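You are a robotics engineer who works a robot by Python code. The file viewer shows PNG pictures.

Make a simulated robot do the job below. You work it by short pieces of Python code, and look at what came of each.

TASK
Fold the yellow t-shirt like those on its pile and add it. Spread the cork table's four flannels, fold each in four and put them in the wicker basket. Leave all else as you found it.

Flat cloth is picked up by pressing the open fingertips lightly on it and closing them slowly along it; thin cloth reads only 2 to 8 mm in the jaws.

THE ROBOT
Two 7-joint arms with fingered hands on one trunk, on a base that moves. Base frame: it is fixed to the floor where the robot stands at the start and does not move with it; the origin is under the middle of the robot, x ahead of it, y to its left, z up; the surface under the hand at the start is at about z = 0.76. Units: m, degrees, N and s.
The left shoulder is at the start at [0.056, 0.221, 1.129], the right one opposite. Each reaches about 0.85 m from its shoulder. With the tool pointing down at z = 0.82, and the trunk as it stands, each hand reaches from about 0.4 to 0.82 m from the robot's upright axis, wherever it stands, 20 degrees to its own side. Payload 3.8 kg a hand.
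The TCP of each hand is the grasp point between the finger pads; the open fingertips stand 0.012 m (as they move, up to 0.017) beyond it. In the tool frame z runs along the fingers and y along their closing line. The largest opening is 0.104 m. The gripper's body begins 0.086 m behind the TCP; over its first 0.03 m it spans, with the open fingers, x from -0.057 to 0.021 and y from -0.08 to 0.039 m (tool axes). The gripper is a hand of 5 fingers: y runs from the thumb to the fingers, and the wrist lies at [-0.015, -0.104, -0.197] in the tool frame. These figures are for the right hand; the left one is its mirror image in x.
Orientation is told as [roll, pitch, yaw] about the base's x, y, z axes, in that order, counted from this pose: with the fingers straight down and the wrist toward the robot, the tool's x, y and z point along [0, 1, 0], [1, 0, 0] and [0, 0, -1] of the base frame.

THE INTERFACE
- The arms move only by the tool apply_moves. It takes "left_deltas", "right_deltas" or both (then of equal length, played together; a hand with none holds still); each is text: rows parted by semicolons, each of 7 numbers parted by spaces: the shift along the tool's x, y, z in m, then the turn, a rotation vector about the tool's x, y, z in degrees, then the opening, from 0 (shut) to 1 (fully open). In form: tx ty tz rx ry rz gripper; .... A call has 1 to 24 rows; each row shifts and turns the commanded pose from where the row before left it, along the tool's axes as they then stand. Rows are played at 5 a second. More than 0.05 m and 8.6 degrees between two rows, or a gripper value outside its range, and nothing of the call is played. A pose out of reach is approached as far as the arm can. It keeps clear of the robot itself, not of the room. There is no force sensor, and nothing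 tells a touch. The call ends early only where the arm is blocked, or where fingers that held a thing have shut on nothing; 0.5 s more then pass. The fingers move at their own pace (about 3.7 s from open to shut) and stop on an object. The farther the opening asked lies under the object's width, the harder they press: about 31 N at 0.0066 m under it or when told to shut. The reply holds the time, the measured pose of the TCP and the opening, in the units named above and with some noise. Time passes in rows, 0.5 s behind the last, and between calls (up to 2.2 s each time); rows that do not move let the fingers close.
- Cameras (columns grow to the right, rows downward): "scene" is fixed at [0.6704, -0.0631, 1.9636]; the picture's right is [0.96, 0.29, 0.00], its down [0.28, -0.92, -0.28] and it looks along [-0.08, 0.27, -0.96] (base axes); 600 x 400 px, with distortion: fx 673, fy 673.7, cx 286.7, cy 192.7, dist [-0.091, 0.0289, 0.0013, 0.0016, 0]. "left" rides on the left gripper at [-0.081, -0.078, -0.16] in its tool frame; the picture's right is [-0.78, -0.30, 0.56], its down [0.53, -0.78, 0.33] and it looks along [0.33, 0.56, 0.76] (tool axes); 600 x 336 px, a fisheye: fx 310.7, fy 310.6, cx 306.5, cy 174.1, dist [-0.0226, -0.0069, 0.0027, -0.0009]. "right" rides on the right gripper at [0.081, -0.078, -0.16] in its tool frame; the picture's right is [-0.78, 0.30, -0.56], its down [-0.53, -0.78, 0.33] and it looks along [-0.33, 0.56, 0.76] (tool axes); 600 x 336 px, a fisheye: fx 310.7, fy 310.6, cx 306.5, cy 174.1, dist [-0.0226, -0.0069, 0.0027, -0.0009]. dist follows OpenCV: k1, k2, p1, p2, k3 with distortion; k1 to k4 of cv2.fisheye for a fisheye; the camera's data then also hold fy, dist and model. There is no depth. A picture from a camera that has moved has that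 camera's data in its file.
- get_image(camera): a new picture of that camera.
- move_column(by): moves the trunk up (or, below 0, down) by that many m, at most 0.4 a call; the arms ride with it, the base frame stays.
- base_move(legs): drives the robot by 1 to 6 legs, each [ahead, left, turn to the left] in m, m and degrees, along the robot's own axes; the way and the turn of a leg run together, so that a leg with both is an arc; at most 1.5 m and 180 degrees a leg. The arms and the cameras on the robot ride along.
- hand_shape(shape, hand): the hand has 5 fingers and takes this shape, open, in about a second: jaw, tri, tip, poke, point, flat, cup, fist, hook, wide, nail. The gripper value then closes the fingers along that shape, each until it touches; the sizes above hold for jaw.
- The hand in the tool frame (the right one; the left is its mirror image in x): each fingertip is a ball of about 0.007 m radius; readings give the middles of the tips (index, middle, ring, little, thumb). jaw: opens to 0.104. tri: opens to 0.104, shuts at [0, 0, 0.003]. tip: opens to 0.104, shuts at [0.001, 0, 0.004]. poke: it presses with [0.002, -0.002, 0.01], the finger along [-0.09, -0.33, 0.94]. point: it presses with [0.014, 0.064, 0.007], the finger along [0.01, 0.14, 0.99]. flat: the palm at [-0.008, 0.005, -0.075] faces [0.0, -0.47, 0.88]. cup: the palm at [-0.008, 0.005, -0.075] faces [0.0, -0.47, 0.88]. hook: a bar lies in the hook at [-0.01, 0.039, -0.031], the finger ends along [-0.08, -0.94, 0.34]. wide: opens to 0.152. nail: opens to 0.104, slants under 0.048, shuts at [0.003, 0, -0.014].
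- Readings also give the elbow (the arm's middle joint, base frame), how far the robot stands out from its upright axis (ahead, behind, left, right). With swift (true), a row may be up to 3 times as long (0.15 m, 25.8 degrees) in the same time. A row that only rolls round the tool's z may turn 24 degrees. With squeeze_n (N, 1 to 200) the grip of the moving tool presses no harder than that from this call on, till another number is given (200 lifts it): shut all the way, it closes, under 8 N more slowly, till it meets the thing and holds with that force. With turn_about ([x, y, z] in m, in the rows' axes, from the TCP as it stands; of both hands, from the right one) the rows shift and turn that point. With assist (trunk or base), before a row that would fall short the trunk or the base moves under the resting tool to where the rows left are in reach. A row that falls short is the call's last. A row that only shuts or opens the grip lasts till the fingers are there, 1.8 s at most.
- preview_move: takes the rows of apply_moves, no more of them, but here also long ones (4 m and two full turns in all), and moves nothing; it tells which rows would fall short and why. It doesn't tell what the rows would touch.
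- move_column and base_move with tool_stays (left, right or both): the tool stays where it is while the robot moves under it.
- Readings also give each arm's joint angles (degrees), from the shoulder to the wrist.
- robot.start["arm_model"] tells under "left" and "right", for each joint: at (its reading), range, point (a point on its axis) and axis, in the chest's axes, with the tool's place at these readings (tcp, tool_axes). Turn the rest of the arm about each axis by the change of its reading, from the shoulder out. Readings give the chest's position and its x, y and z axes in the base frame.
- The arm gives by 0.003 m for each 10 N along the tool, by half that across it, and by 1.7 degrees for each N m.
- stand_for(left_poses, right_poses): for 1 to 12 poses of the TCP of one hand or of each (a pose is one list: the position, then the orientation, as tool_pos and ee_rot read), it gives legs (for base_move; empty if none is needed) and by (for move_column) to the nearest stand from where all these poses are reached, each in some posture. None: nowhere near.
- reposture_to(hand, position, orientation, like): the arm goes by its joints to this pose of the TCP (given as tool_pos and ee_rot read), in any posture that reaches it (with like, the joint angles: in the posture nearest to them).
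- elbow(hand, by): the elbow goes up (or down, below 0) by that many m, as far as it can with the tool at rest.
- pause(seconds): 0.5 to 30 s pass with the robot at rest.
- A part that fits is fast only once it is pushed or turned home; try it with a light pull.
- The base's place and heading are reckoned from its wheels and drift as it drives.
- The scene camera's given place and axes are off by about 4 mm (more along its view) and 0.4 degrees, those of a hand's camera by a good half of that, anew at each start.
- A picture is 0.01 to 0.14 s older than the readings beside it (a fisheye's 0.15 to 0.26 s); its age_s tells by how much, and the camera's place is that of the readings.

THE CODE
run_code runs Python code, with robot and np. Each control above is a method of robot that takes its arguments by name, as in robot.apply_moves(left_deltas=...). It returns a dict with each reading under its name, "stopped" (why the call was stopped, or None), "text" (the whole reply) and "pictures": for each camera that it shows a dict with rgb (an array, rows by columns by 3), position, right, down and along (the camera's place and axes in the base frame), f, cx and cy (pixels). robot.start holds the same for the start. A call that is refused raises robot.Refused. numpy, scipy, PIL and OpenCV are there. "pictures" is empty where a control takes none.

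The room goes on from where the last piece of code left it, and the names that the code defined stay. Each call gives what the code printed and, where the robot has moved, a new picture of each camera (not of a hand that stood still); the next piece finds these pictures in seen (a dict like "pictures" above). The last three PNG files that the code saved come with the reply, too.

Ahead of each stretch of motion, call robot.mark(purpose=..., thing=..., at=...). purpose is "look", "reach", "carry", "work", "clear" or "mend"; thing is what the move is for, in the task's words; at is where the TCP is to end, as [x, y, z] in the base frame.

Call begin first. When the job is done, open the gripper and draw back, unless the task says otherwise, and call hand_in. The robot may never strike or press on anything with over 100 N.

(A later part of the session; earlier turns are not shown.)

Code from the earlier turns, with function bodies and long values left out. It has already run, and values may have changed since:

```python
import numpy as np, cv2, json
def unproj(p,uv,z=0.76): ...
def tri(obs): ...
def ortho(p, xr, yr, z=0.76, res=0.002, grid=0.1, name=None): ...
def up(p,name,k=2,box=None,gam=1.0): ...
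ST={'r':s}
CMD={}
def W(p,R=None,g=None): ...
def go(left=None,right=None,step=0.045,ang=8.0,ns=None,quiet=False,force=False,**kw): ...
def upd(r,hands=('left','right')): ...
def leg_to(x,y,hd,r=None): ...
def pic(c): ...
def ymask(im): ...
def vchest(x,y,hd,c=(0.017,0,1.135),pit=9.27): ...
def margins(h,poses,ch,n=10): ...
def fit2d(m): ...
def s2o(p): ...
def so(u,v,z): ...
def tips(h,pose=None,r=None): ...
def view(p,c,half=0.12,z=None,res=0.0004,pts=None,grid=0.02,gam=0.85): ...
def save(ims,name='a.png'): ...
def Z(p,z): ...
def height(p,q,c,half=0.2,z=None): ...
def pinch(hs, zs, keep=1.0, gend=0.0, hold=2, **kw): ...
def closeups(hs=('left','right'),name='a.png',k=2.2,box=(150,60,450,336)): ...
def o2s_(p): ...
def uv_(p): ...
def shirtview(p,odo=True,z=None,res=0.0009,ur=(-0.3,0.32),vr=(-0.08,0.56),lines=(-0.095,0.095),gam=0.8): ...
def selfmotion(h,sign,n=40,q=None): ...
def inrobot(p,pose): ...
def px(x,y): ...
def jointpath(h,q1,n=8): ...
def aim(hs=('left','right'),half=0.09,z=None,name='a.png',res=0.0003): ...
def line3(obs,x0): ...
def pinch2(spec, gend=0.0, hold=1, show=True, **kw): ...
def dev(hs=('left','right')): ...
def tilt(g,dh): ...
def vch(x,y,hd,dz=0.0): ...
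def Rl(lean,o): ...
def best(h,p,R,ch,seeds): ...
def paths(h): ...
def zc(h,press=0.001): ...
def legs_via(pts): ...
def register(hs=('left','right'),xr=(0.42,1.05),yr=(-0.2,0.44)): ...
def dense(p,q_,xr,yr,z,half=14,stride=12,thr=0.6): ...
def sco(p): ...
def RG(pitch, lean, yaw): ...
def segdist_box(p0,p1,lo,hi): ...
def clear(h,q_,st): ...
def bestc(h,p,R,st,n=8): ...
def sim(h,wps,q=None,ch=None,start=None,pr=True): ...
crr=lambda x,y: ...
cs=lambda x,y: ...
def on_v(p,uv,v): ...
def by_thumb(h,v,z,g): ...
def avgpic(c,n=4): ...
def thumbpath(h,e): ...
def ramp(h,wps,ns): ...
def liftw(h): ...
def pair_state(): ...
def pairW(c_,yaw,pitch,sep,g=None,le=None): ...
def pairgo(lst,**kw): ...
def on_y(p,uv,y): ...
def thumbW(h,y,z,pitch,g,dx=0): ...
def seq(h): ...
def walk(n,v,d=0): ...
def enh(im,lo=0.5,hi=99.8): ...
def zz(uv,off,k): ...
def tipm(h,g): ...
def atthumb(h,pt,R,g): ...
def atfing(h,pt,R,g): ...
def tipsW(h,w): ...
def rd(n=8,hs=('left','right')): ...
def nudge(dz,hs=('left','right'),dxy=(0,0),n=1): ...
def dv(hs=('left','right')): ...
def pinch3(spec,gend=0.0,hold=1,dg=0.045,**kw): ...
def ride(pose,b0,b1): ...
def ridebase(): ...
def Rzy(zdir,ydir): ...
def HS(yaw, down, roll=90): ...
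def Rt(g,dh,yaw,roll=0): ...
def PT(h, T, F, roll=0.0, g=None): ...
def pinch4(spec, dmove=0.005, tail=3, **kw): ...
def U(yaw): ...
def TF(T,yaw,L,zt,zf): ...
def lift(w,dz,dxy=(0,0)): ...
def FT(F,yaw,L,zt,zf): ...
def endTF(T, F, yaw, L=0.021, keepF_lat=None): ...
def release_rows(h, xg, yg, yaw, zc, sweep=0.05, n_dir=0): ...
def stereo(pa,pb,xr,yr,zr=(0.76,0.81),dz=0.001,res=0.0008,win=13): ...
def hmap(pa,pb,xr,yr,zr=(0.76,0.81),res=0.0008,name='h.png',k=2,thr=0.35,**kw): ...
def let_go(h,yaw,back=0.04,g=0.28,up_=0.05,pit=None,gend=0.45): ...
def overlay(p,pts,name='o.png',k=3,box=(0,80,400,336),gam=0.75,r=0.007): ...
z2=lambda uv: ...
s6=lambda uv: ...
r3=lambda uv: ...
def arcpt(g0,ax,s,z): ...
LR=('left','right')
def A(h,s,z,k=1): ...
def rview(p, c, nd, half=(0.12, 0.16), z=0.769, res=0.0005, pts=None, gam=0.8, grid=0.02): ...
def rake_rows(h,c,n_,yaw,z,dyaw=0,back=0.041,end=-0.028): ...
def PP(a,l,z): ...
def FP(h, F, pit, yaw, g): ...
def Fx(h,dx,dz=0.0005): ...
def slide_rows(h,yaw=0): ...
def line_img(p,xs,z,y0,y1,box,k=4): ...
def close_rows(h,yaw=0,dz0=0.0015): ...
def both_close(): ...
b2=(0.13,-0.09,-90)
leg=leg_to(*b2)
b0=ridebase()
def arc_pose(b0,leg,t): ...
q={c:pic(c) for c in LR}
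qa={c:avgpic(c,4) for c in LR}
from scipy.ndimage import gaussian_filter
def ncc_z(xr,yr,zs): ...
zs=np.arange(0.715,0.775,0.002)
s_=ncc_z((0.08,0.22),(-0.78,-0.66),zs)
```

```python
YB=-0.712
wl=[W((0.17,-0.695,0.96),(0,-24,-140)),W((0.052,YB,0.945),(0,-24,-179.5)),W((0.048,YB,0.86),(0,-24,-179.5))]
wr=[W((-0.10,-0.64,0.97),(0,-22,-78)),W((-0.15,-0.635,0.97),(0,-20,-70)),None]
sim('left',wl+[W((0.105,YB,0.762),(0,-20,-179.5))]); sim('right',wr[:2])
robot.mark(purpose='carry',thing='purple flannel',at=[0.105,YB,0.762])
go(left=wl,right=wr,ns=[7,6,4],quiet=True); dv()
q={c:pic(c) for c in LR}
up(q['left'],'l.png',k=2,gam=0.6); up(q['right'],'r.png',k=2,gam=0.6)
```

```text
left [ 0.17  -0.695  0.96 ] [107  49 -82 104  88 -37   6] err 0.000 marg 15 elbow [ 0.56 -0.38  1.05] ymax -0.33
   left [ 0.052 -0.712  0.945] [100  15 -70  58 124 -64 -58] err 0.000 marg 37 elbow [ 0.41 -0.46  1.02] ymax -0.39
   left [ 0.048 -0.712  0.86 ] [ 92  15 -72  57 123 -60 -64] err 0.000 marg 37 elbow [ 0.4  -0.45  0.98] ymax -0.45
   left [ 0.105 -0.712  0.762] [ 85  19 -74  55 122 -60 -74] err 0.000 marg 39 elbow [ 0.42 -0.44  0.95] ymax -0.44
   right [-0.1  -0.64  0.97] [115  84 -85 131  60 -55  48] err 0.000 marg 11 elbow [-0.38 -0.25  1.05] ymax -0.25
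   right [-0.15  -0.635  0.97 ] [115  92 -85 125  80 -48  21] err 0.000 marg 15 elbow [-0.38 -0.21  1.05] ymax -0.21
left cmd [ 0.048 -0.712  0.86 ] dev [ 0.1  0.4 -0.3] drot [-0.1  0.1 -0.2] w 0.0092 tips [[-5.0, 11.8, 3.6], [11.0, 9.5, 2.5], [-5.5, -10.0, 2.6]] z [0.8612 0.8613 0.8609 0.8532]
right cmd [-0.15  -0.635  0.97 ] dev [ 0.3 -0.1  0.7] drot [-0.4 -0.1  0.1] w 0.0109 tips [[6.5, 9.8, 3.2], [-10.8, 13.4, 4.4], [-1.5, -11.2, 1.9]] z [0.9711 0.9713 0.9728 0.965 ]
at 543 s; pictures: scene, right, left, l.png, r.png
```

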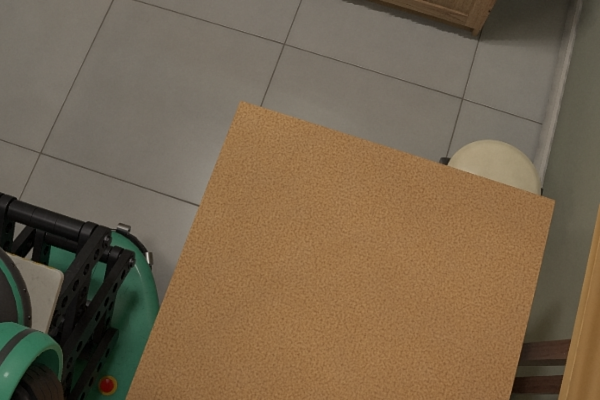

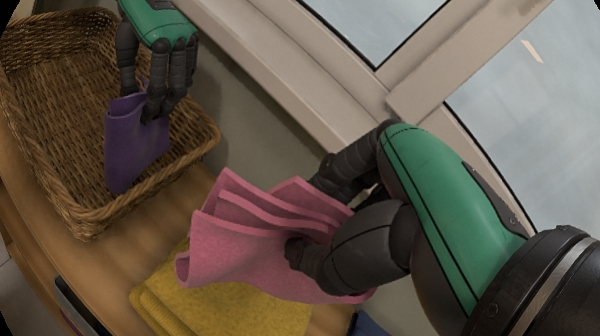

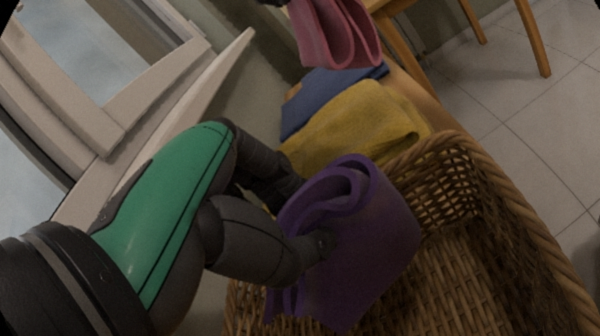

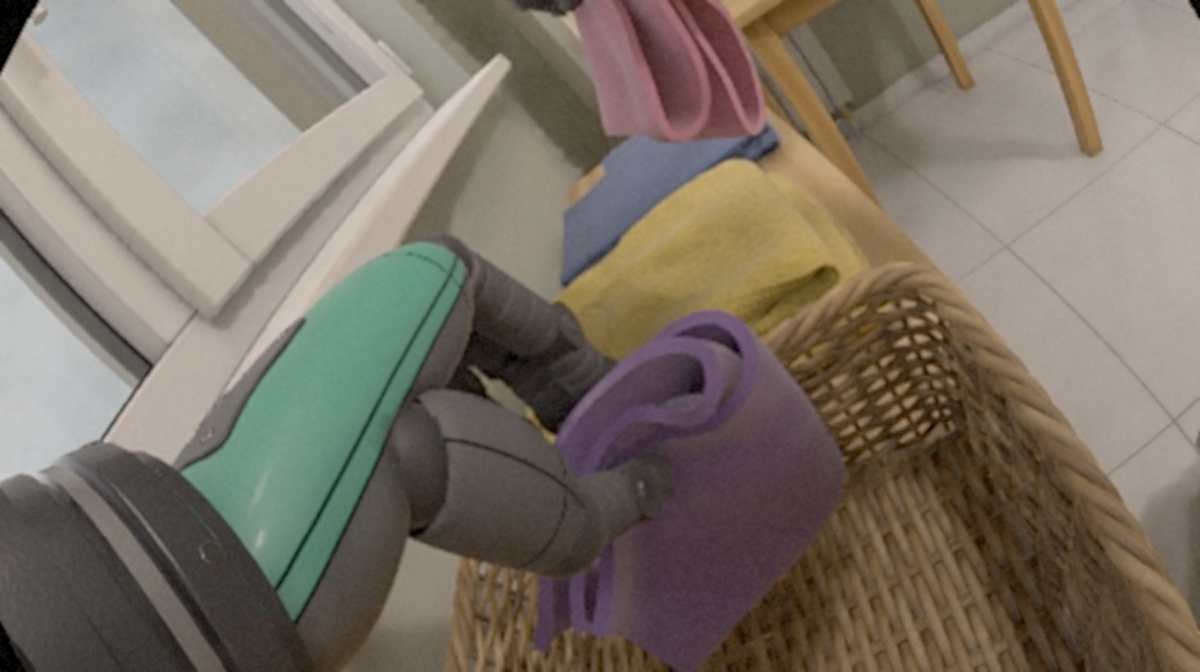

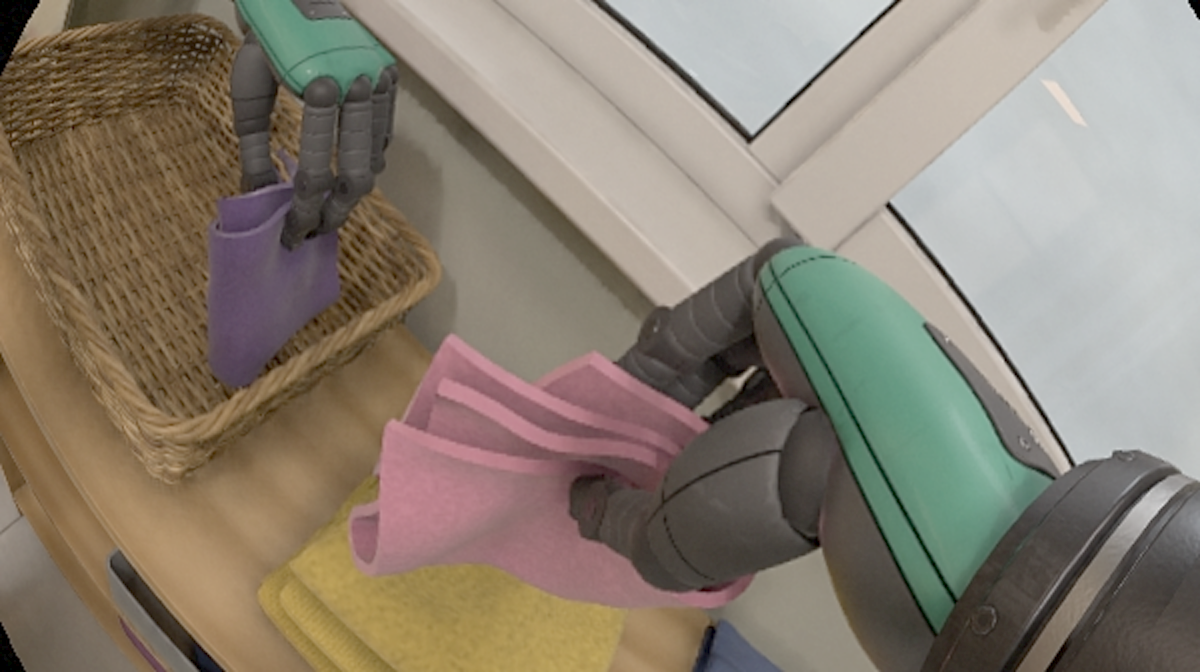

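```python
print(tri([(q['left'],z2((843,470))),(q['right'],z2((232,383)))]))
print(tri([(q['left'],z2((685,668))),(q['right'],z2((338,290)))]))
print(tri([(q['left'],z2((752,340))),(q['right'],z2((212,228)))]))
print('rim corner',tri([(q['left'],z2((912,268))),(q['right'],z2((178,440)))]))
```

```text
(array([ 0.01708669, -0.66938758,  0.76446797]), [array([-6.9,  0.2]), array([-4.2,  1.8])])
(array([ 0.05055957, -0.7944088 ,  0.73849461]), [array([-22.5,  -3.7]), array([-12.5,   6.5])])
(array([ 0.05074104, -0.65514282,  0.87250172]), [array([-3.3,  0. ]), array([-1.6,  0.8])])
rim corner (array([-0.01216143, -0.59862322,  0.81153872]), [array([-4.2,  0.6]), array([-3.1,  1. ])])
at 543 s; pictures: none, as the robot has not moved
```

```python
wl=[W((0.051,YB,0.835)),W((0.058,YB,0.822)),W((0.074,YB,0.811)),W((0.090,YB,0.797)),W((0.101,YB,0.780),(0,-23,-179.5))]
go(left=wl,ns=[2,1,1,1,2],quiet=True); dv(('left',))
q={c:pic(c) for c in LR}
up(q['left'],'l.png',k=2,gam=0.6); up(q['right'],'r.png',k=4,box=(0,0,260,260),gam=0.6)
```

```text
left cmd [ 0.101 -0.712  0.78 ] dev [0.7 0.4 0.1] drot [-0.1  0.2 -0. ] w 0.0092 tips [[-5.0, 11.8, 3.6], [11.0, 9.5, 2.5], [-5.5, -10.0, 2.6]] z [0.7814 0.7816 0.7814 0.7738]
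at 546 s; pictures: scene, left, l.png, r.png
```

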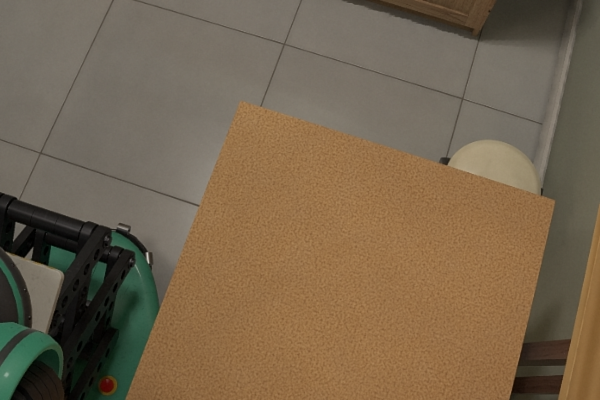

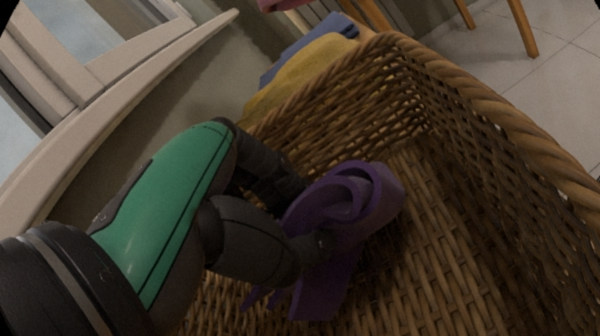

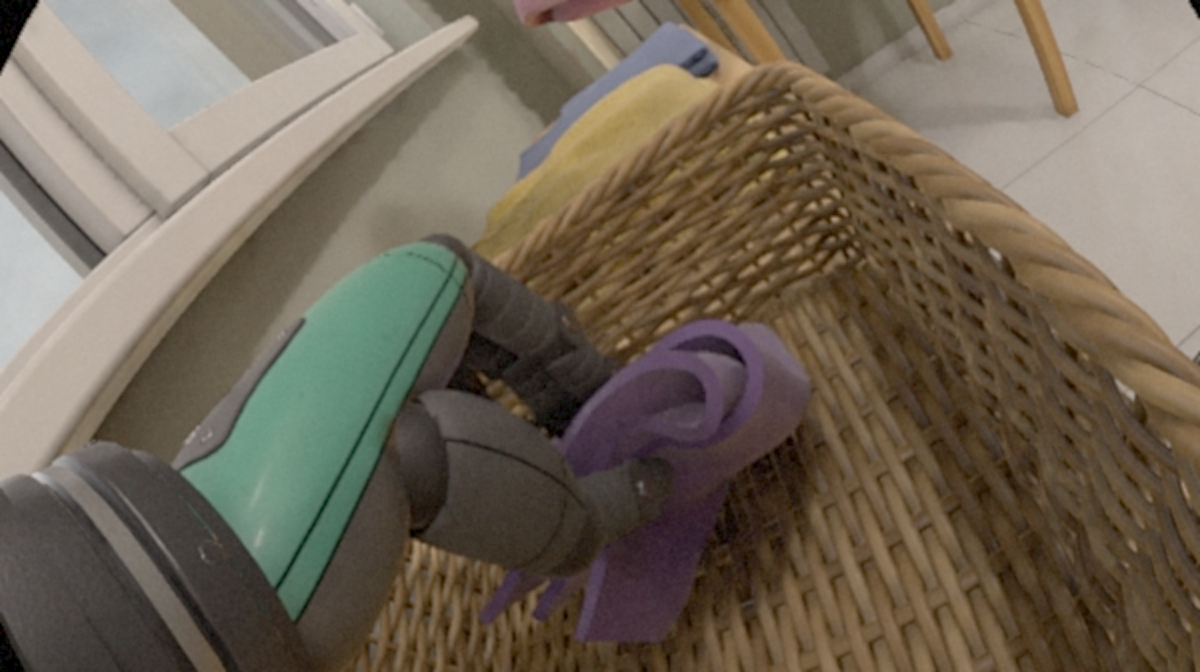

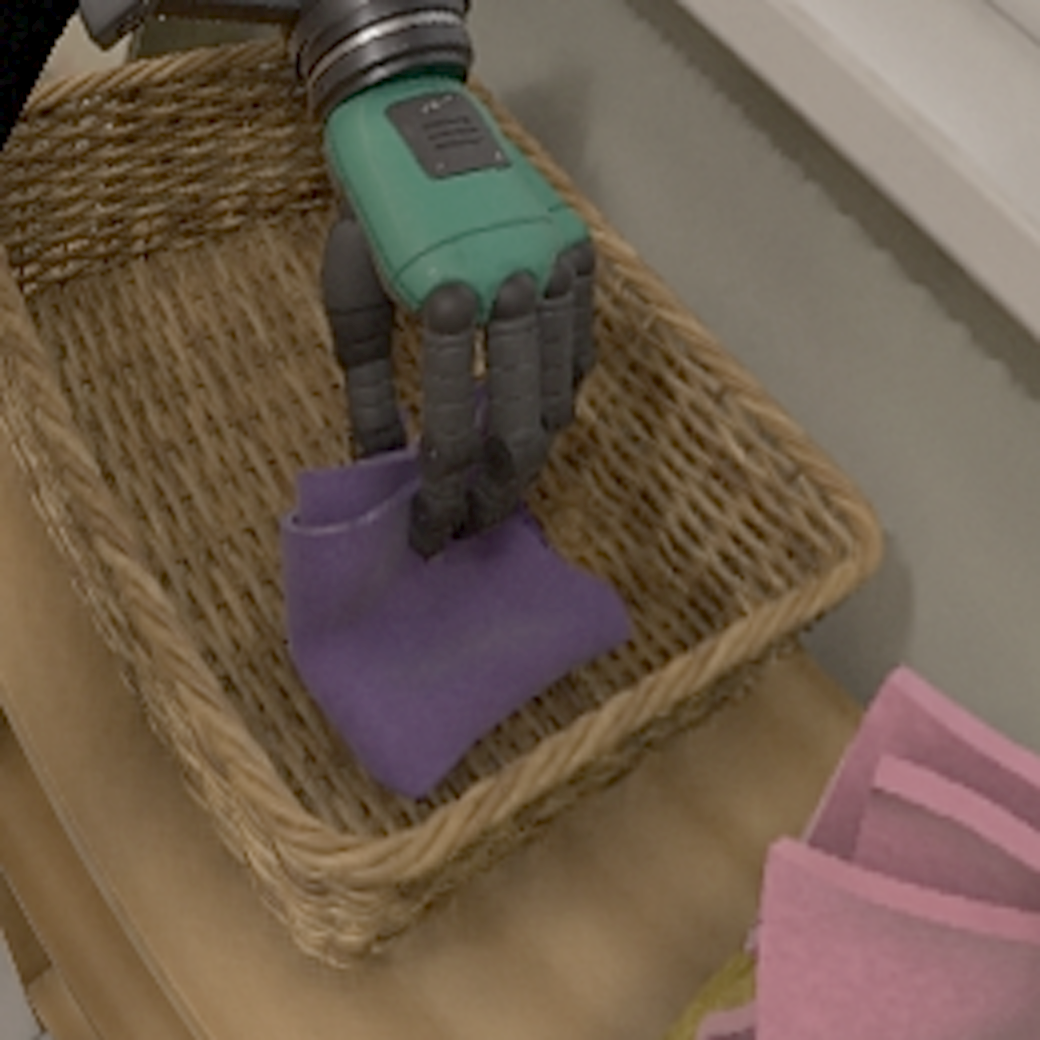

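```python
def lay_release(h,x,y,z,yaw,pit=-22):
    u=U(yaw); G=np.array([x,y,z]); R=RG(pit,0,yaw); F=G+R@np.array([0,0.012,0.004])
    out=[W(G,R,0.0)]
    for k,(g_,p_) in enumerate(((0.2,pit+2),(0.45,pit+8),(0.7,pit+13))):
        out.append(FP(h,F+[0,0,0.002*(k+1)]-u*0.002*k,p_,yaw,g_))
    return out
wl=lay_release('left',0.105,YB,0.764,-179.5)
for w in wl: print(tipsW('left',w)[[0,4]].round(3).tolist())
go(left=wl,ns=[2,2,4,4],quiet=True); dv(('left',))
q={c:pic(c) for c in LR}
up(q['left'],'l.png',k=2,gam=0.6); up(q['right'],'r.png',k=4,box=(0,0,260,260),gam=0.6)
```

```text
[[0.096, -0.706, 0.763], [0.111, -0.712, 0.758]]
[[0.092, -0.706, 0.767], [0.126, -0.712, 0.755]]
[[0.094, -0.706, 0.769], [0.155, -0.712, 0.755]]
[[0.096, -0.706, 0.771], [0.183, -0.711, 0.758]]
left cmd [ 0.1404 -0.7117  0.7679] dev [0.2 0.6 0.6] drot [-0.  -0.1 -0.2] w 0.0741 tips [[-6.0, 43.3, 3.7], [10.9, 43.3, 4.6], [-0.3, -43.4, 3.0]] z [0.7716 0.7707 0.7755 0.7587]
at 548 s; pictures: scene, left, l.png, r.png
```

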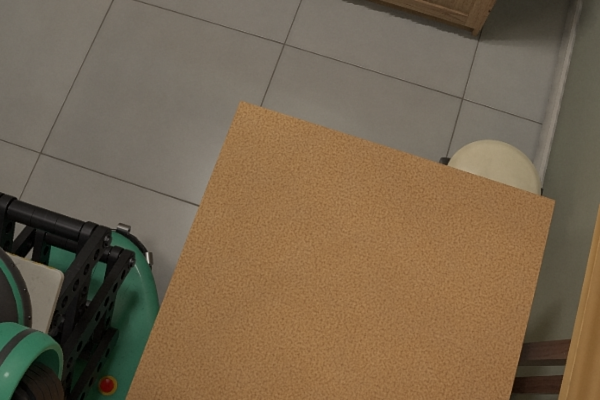

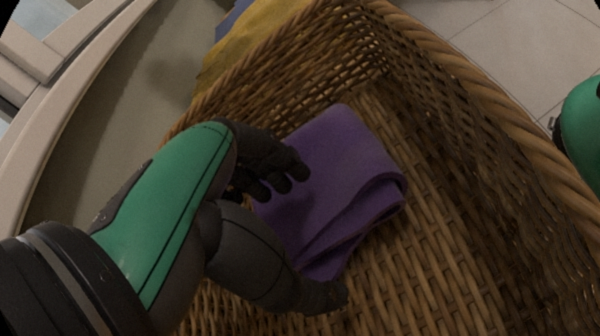

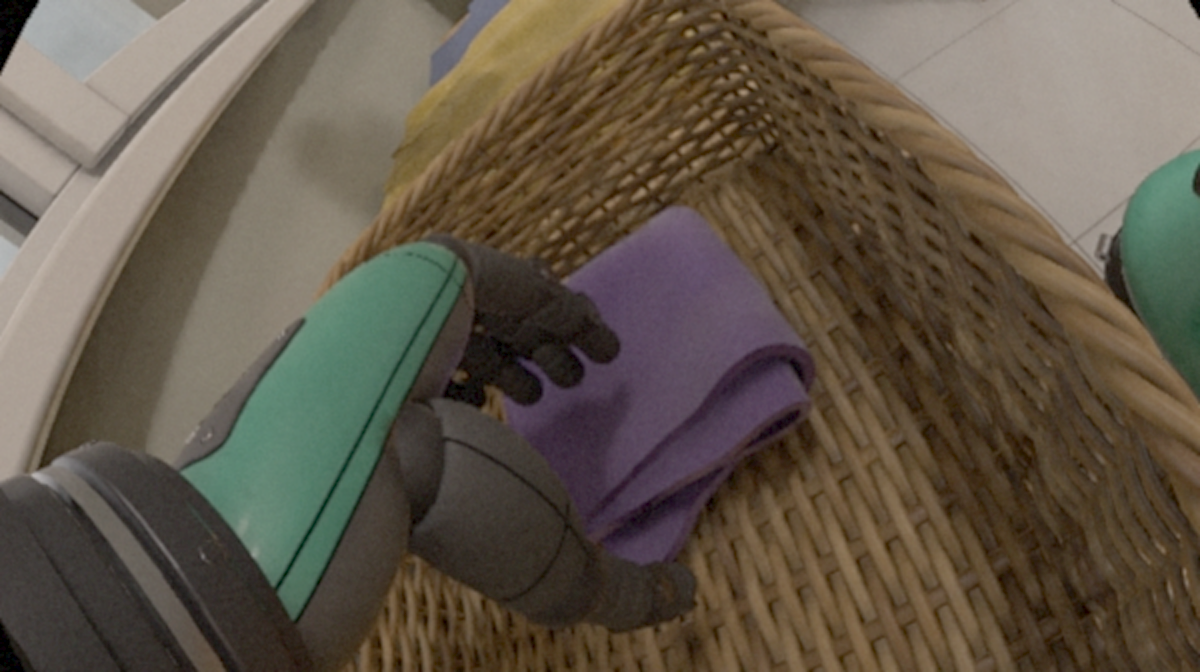

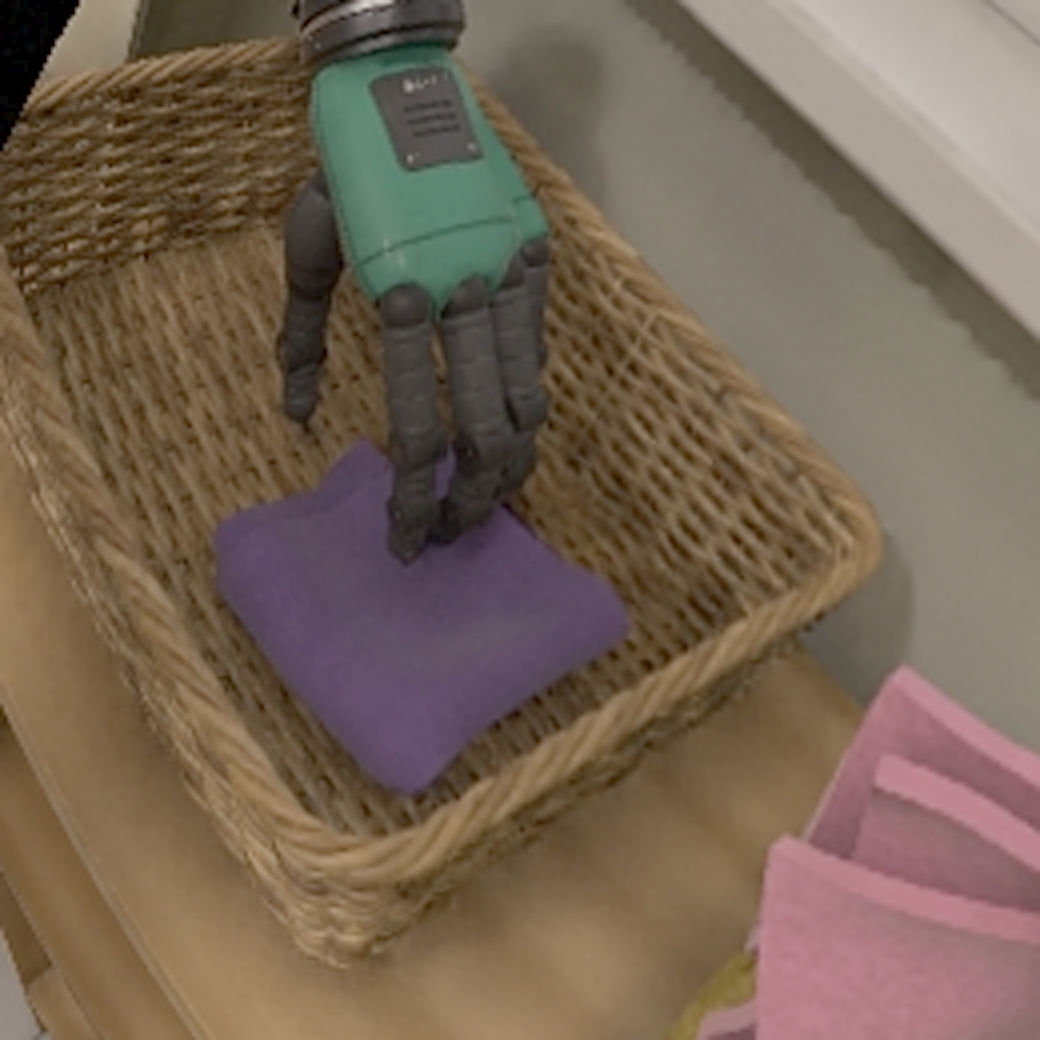

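```python
robot.mark(purpose='clear',thing='purple flannel',at=[0.44,-0.58,0.96])
go(left=[W((0.145,-0.71,0.82),(0,-7,-179)),W((0.17,-0.70,0.90),(0,-3,-170),0.6)],ns=[2,3],quiet=True); dv(('left',))
q={c:pic(c) for c in LR}
save([view(q[c],(0.09,-0.712),half=0.12,z=0.745,res=0.0004,gam=0.55) for c in LR],'a.png'); up(q['left'],'l.png',k=3,box=(200,60,520,336),gam=0.55)
```

```text
left cmd [ 0.17 -0.7   0.9 ] dev [0.  0.8 0.5] drot [-0.1 -0.1 -0.2] w 0.0598 tips [[-6.0, 36.3, 4.1], [11.1, 37.9, 4.7], [-0.2, -35.6, 3.2]] z [0.8984 0.8978 0.9019 0.8954]
at 550 s; pictures: scene, left, a.png, l.png
```

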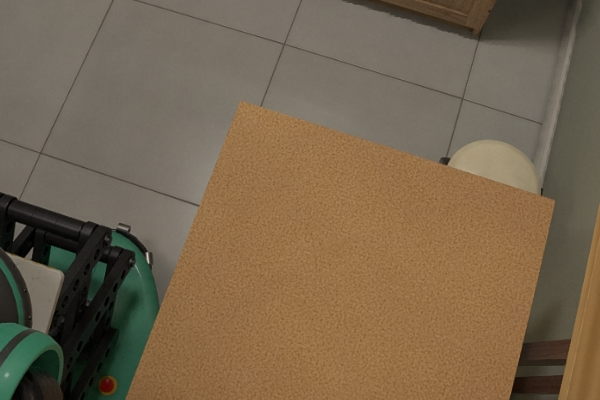

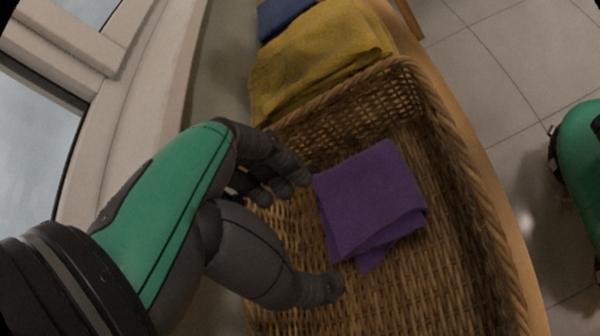

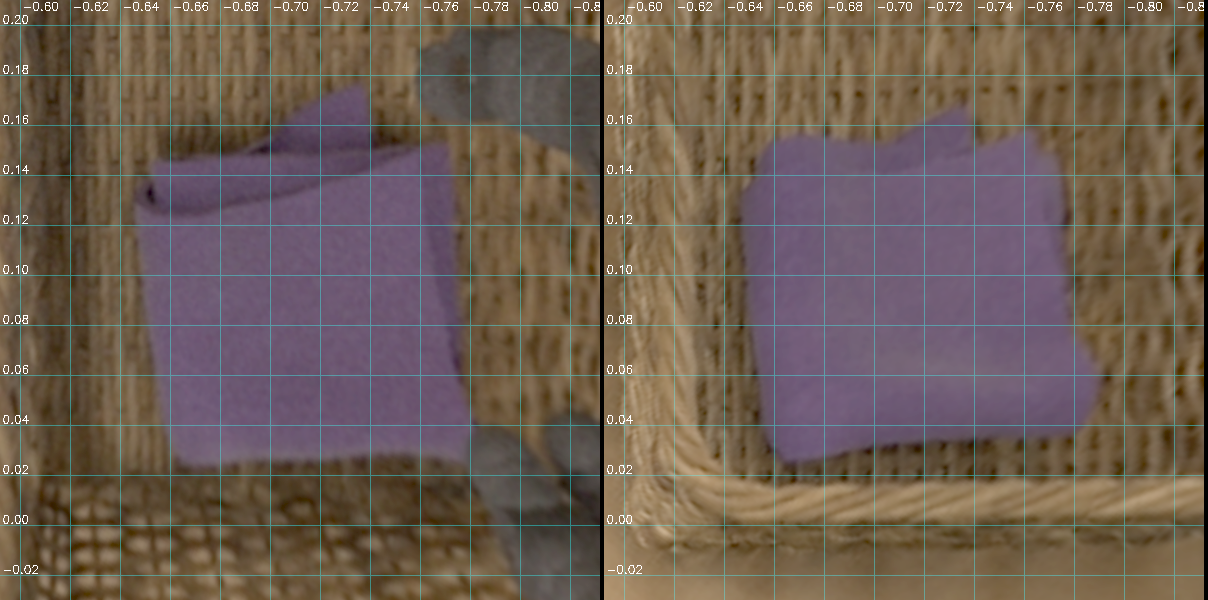

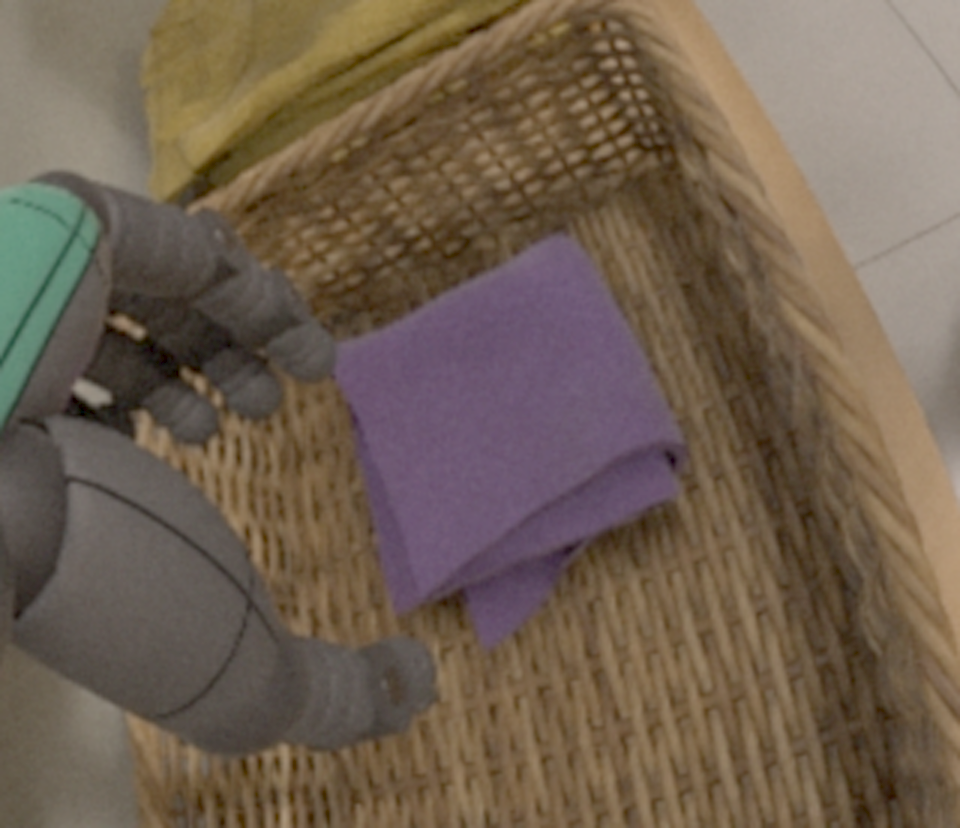

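```python
wl=[W((0.31,-0.63,0.95),(0,0,-150),0.6),W((0.43,-0.56,0.96),(0,0,-138)),W((0.44,-0.555,0.96),(0,0,-138)),None]
wr=[W((-0.05,-0.67,0.965),(0,-22,-50)),W((0.12,-0.705,0.955),(0,-24,-18)),W((0.272,YB,0.94),(0,-24,0)),W((0.277,YB,0.86),(0,-24,0))]
sim('left',wl[:3]); sim('right',wr+[W((0.227,YB,0.764),(0,-22,0))])
robot.mark(purpose='carry',thing='pink flannel',at=[0.227,YB,0.764])
go(left=wl,right=wr,ns=[4,5,5,4],quiet=True); dv()
q={c:pic(c) for c in LR}
up(q['left'],'l.png',k=2,gam=0.6); up(q['right'],'r.png',k=2,gam=0.6)
```

```text
left [ 0.31 -0.63  0.95] [110  60 -78 101 108 -70 -20] err 0.000 marg 42 elbow [ 0.59 -0.33  1.06] ymax -0.33
   left [ 0.43 -0.56  0.96] [111  85 -76 113 111 -73 -19] err 0.000 marg 30 elbow [ 0.64 -0.21  1.05] ymax -0.21
   left [ 0.44  -0.555  0.96 ] [111  86 -76 113 112 -73 -21] err 0.000 marg 30 elbow [ 0.64 -0.21  1.05] ymax -0.21
   right [-0.05  -0.67   0.965] [111  76 -84 115  94 -41   3] err 0.000 marg 21 elbow [-0.36 -0.29  1.05] ymax -0.23
   right [ 0.12  -0.705  0.955] [103  43 -78  87 120 -47 -37] err 0.000 marg 32 elbow [-0.26 -0.42  1.04] ymax -0.31
   right [ 0.272 -0.712  0.94 ] [102  10 -75  54 126 -59 -56] err 0.000 marg 33 elbow [-0.11 -0.47  1.03] ymax -0.44
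   right [ 0.277 -0.712  0.86 ] [ 95   9 -76  53 125 -55 -63] err 0.000 marg 32 elbow [-0.1  -0.47  0.99] ymax -0.47
   right [ 0.227 -0.712  0.764] [ 86  14 -77  53 125 -54 -73] err 0.000 marg 34 elbow [-0.13 -0.46  0.95] ymax -0.46
left cmd [ 0.44  -0.555  0.96 ] dev [0.8 0.3 0.6] drot [ 0.3 -0.1 -0. ] w 0.0643 tips [[-6.3, 37.8, 4.8], [11.1, 37.9, 4.7], [0.1, -39.4, 3.2]] z [0.9556 0.9557 0.9596 0.9576]
right cmd [ 0.277 -0.712  0.86 ] dev [ 0.7  0.1 -0.2] drot [-0.2 -0.   0.1] w 0.0109 tips [[5.5, 11.5, 3.4], [-10.8, 13.4, 4.4], [1.0, -11.1, 2.7]] z [0.8614 0.8613 0.8611 0.8528]
at 554 s; pictures: scene, right, left, l.png, r.png
```

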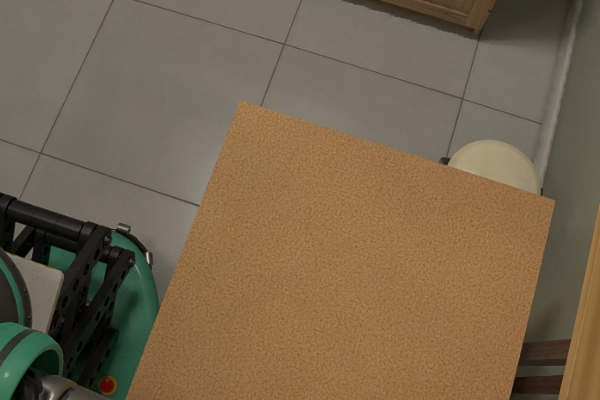

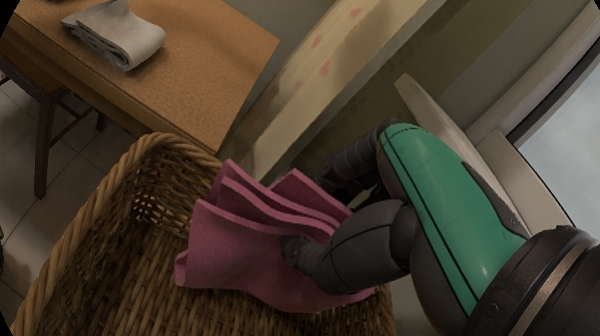

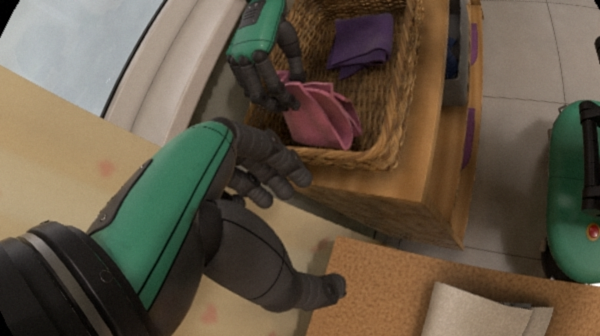

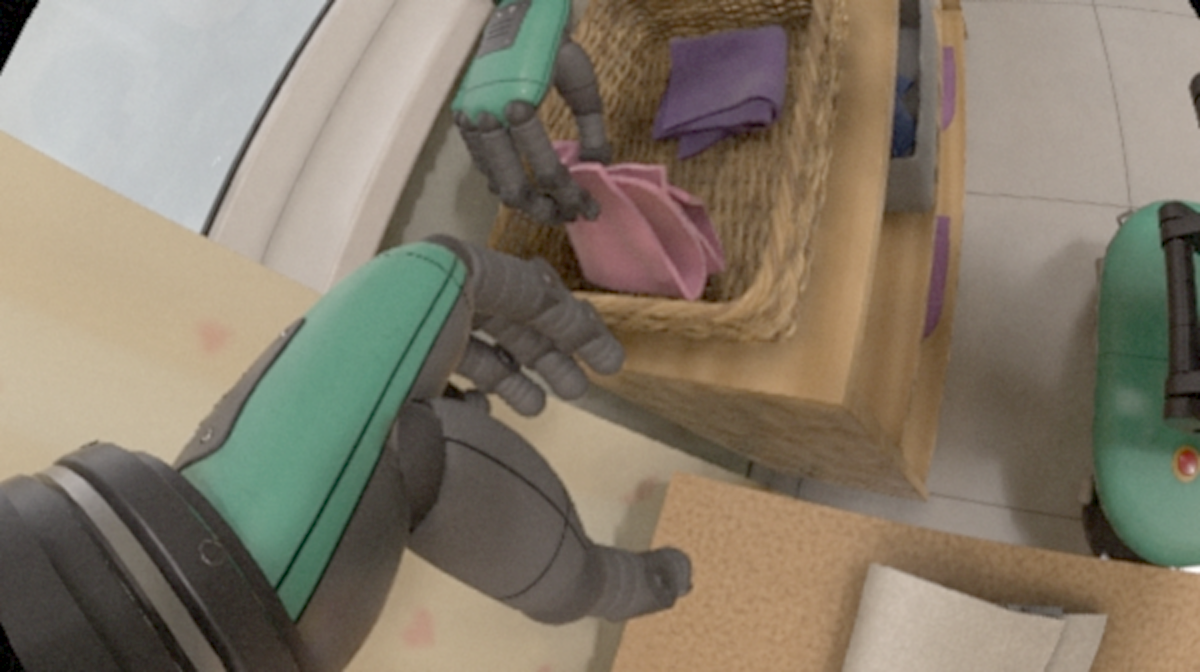

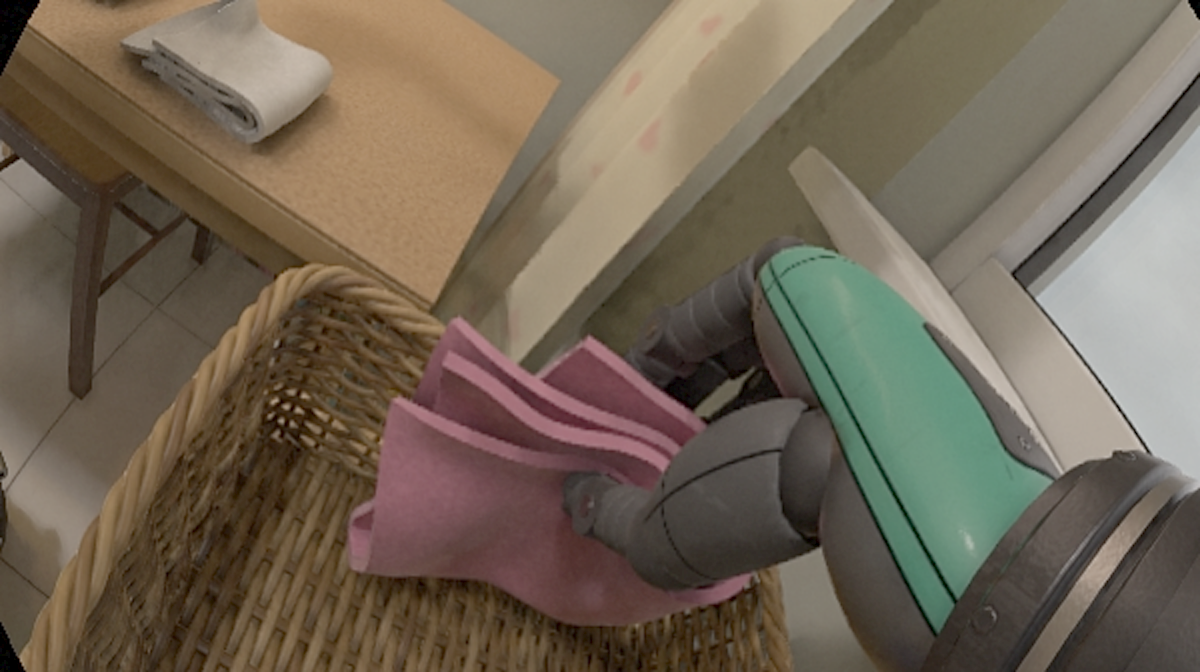

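```python
print('lower tube end',tri([(q['left'],z2((718,270))),(q['right'],z2((360,570)))]))
print('bottom layer corner',tri([(q['left'],z2((700,200))),(q['right'],z2((395,402)))]))
print('upper tube end (left cam only)',unproj(q['left'],z2((694,297)),0.775))
up(q['left'],'l.png',k=7,box=(240,50,400,180),gam=0.6)
```

```text
lower tube end (array([ 0.27734989, -0.67582325,  0.73224805]), [array([-0.4, -0. ]), array([-0.7, -0.1])])
bottom layer corner (array([ 0.27538007, -0.64357844,  0.83479578]), [array([-3.7,  0.2]), array([-7.3, -0.2])])
upper tube end (left cam only) [[ 0.31717964 -0.66226685  0.775     ]]
at 554 s; pictures: l.png
```

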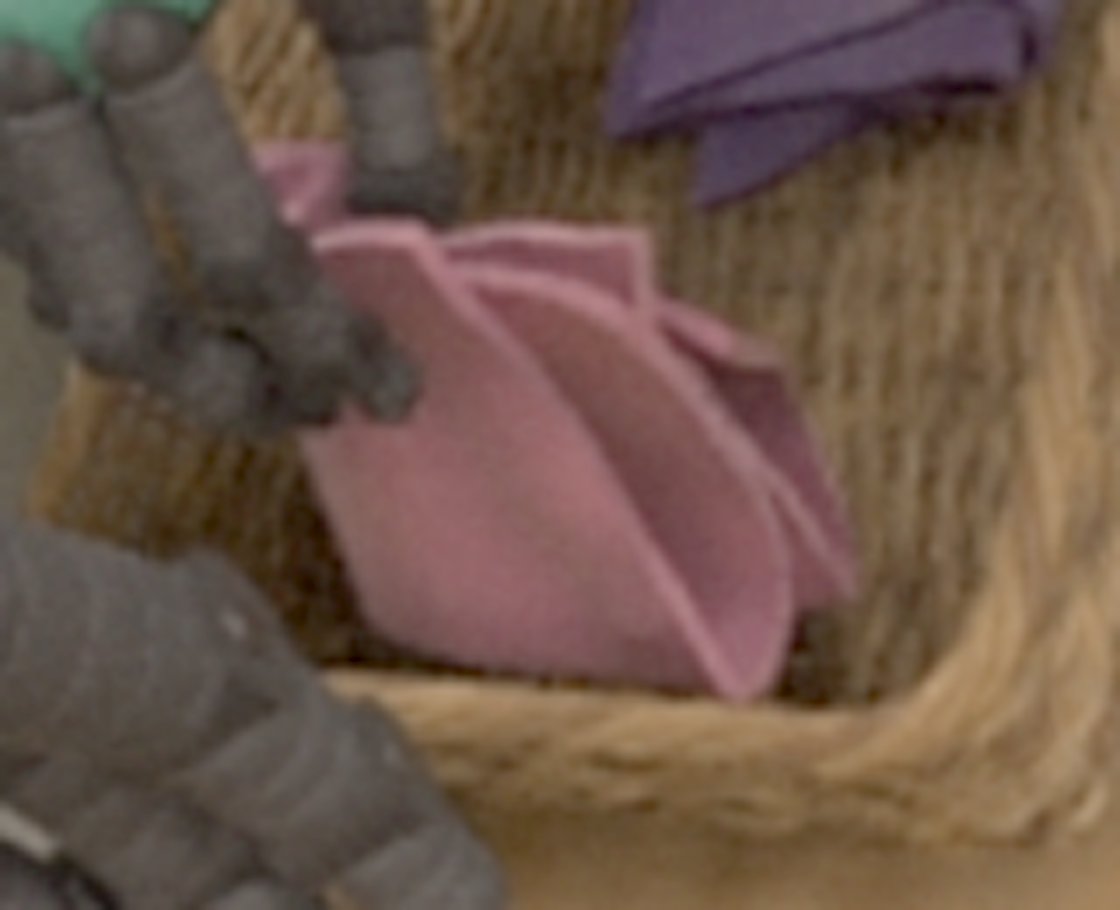

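```python
wr=[W((0.281,YB,0.848)),W((0.272,YB,0.832)),W((0.255,YB,0.818)),W((0.236,YB,0.802)),W((0.223,YB,0.782),(0,-23,0))]
go(right=wr,ns=[1,1,1,1,2],quiet=True); dv(('right',))
q={c:pic(c) for c in LR}
up(q['left'],'l.png',k=6,box=(240,0,430,180),gam=0.6); up(q['right'],'r.png',k=2,gam=0.6)
```

```text
right cmd [ 0.223 -0.712  0.782] dev [ 1.   1.  -0.2] drot [ 0.1  0.1 -0.2] w 0.0109 tips [[5.5, 11.5, 3.4], [-10.8, 13.4, 4.4], [1.0, -11.1, 2.7]] z [0.7831 0.783  0.783  0.775 ]
at 556 s; pictures: scene, right, l.png, r.png
```

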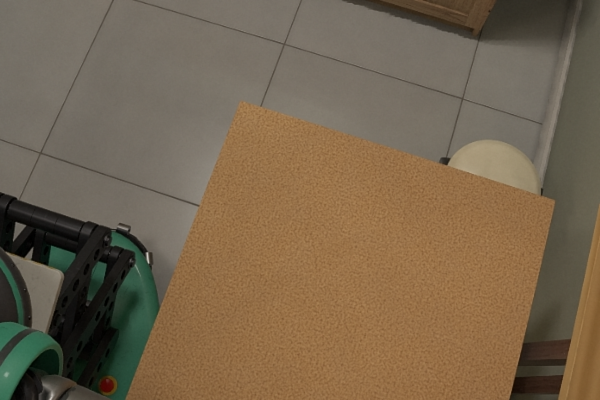

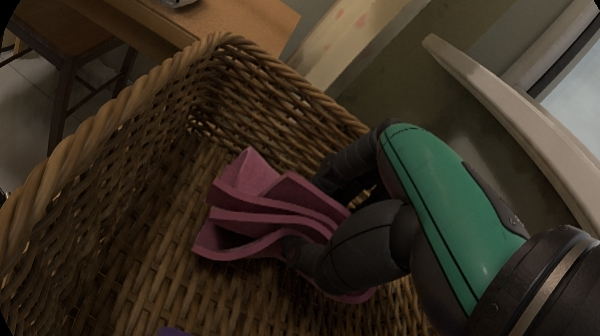

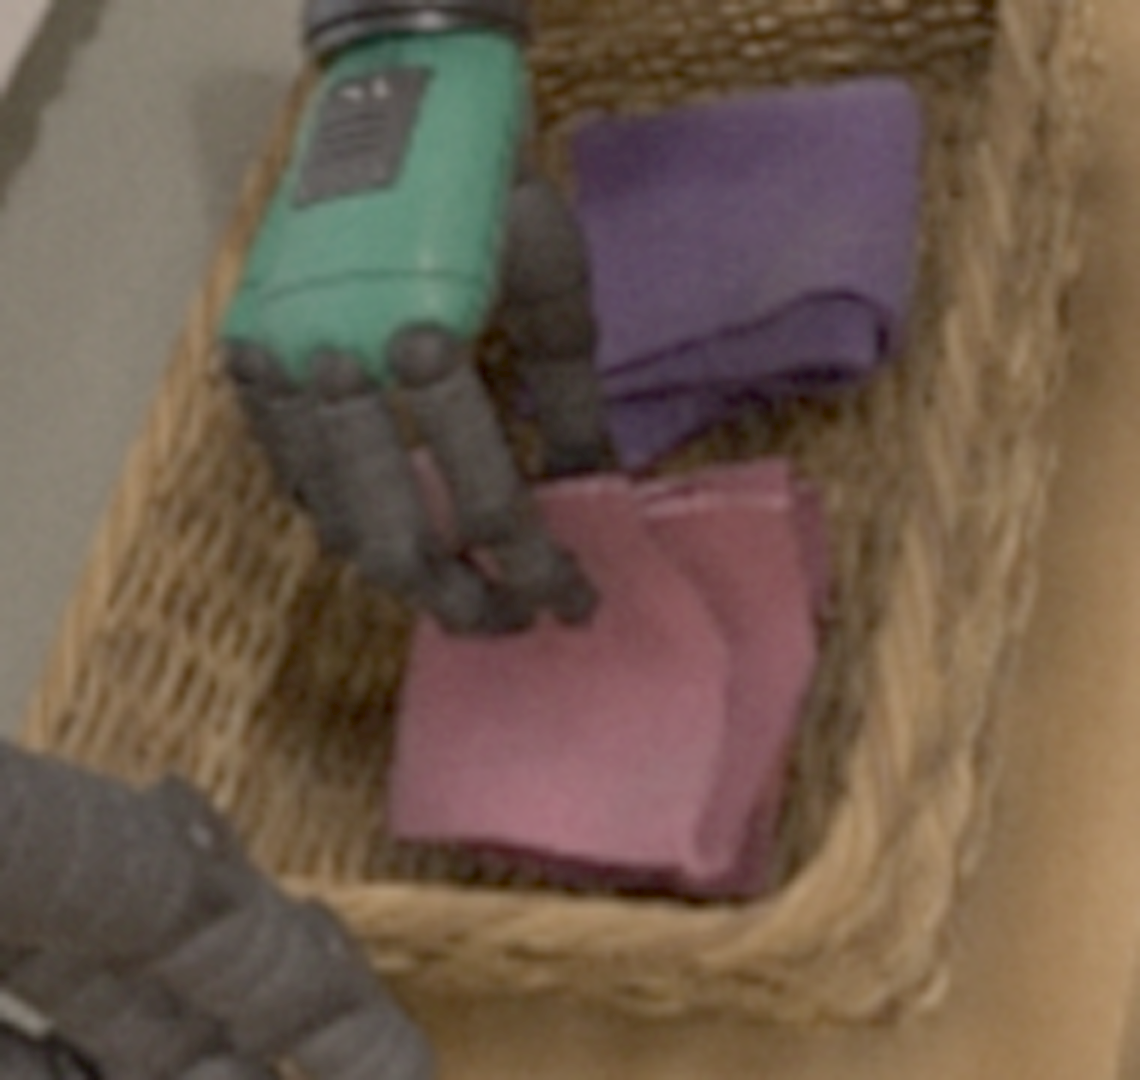

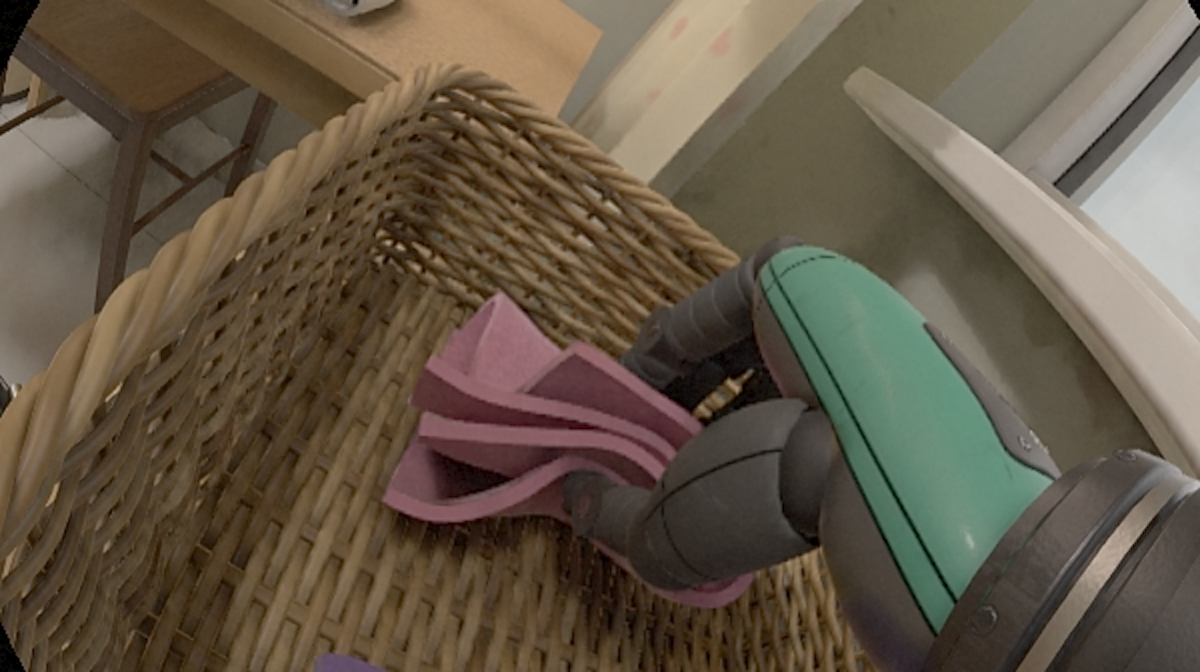

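```python
wr=lay_release('right',0.217,YB,0.771,0)
go(right=wr,ns=[1,2,4,4],quiet=True); dv(('right',))
robot.mark(purpose='clear',thing='pink flannel',at=[0.12,-0.68,0.92])
go(right=[W(CMD['right'][0]+[-0.004,0,0.05],(0,-7,0)),W((0.145,-0.695,0.90),(0,-3,-10),0.6)],ns=[2,3],quiet=True)
q={c:pic(c) for c in LR}
save([view(q[c],(0.2,-0.712),half=0.15,z=0.745,res=0.0005,gam=0.55) for c in LR],'a.png'); up(q['right'],'r.png',k=3,box=(80,60,400,336),gam=0.55)
```

```text
right cmd [ 0.1816 -0.712   0.7749] dev [ 0.7  0.9 -0.2] drot [ 0.1 -0.2  0.1] w 0.0724 tips [[6.0, 43.3, 3.6], [-11.3, 44.1, 3.9], [0.3, -43.9, 3.3]] z [0.7778 0.7777 0.7822 0.7646]
at 561 s; pictures: scene, right, a.png, r.png
```

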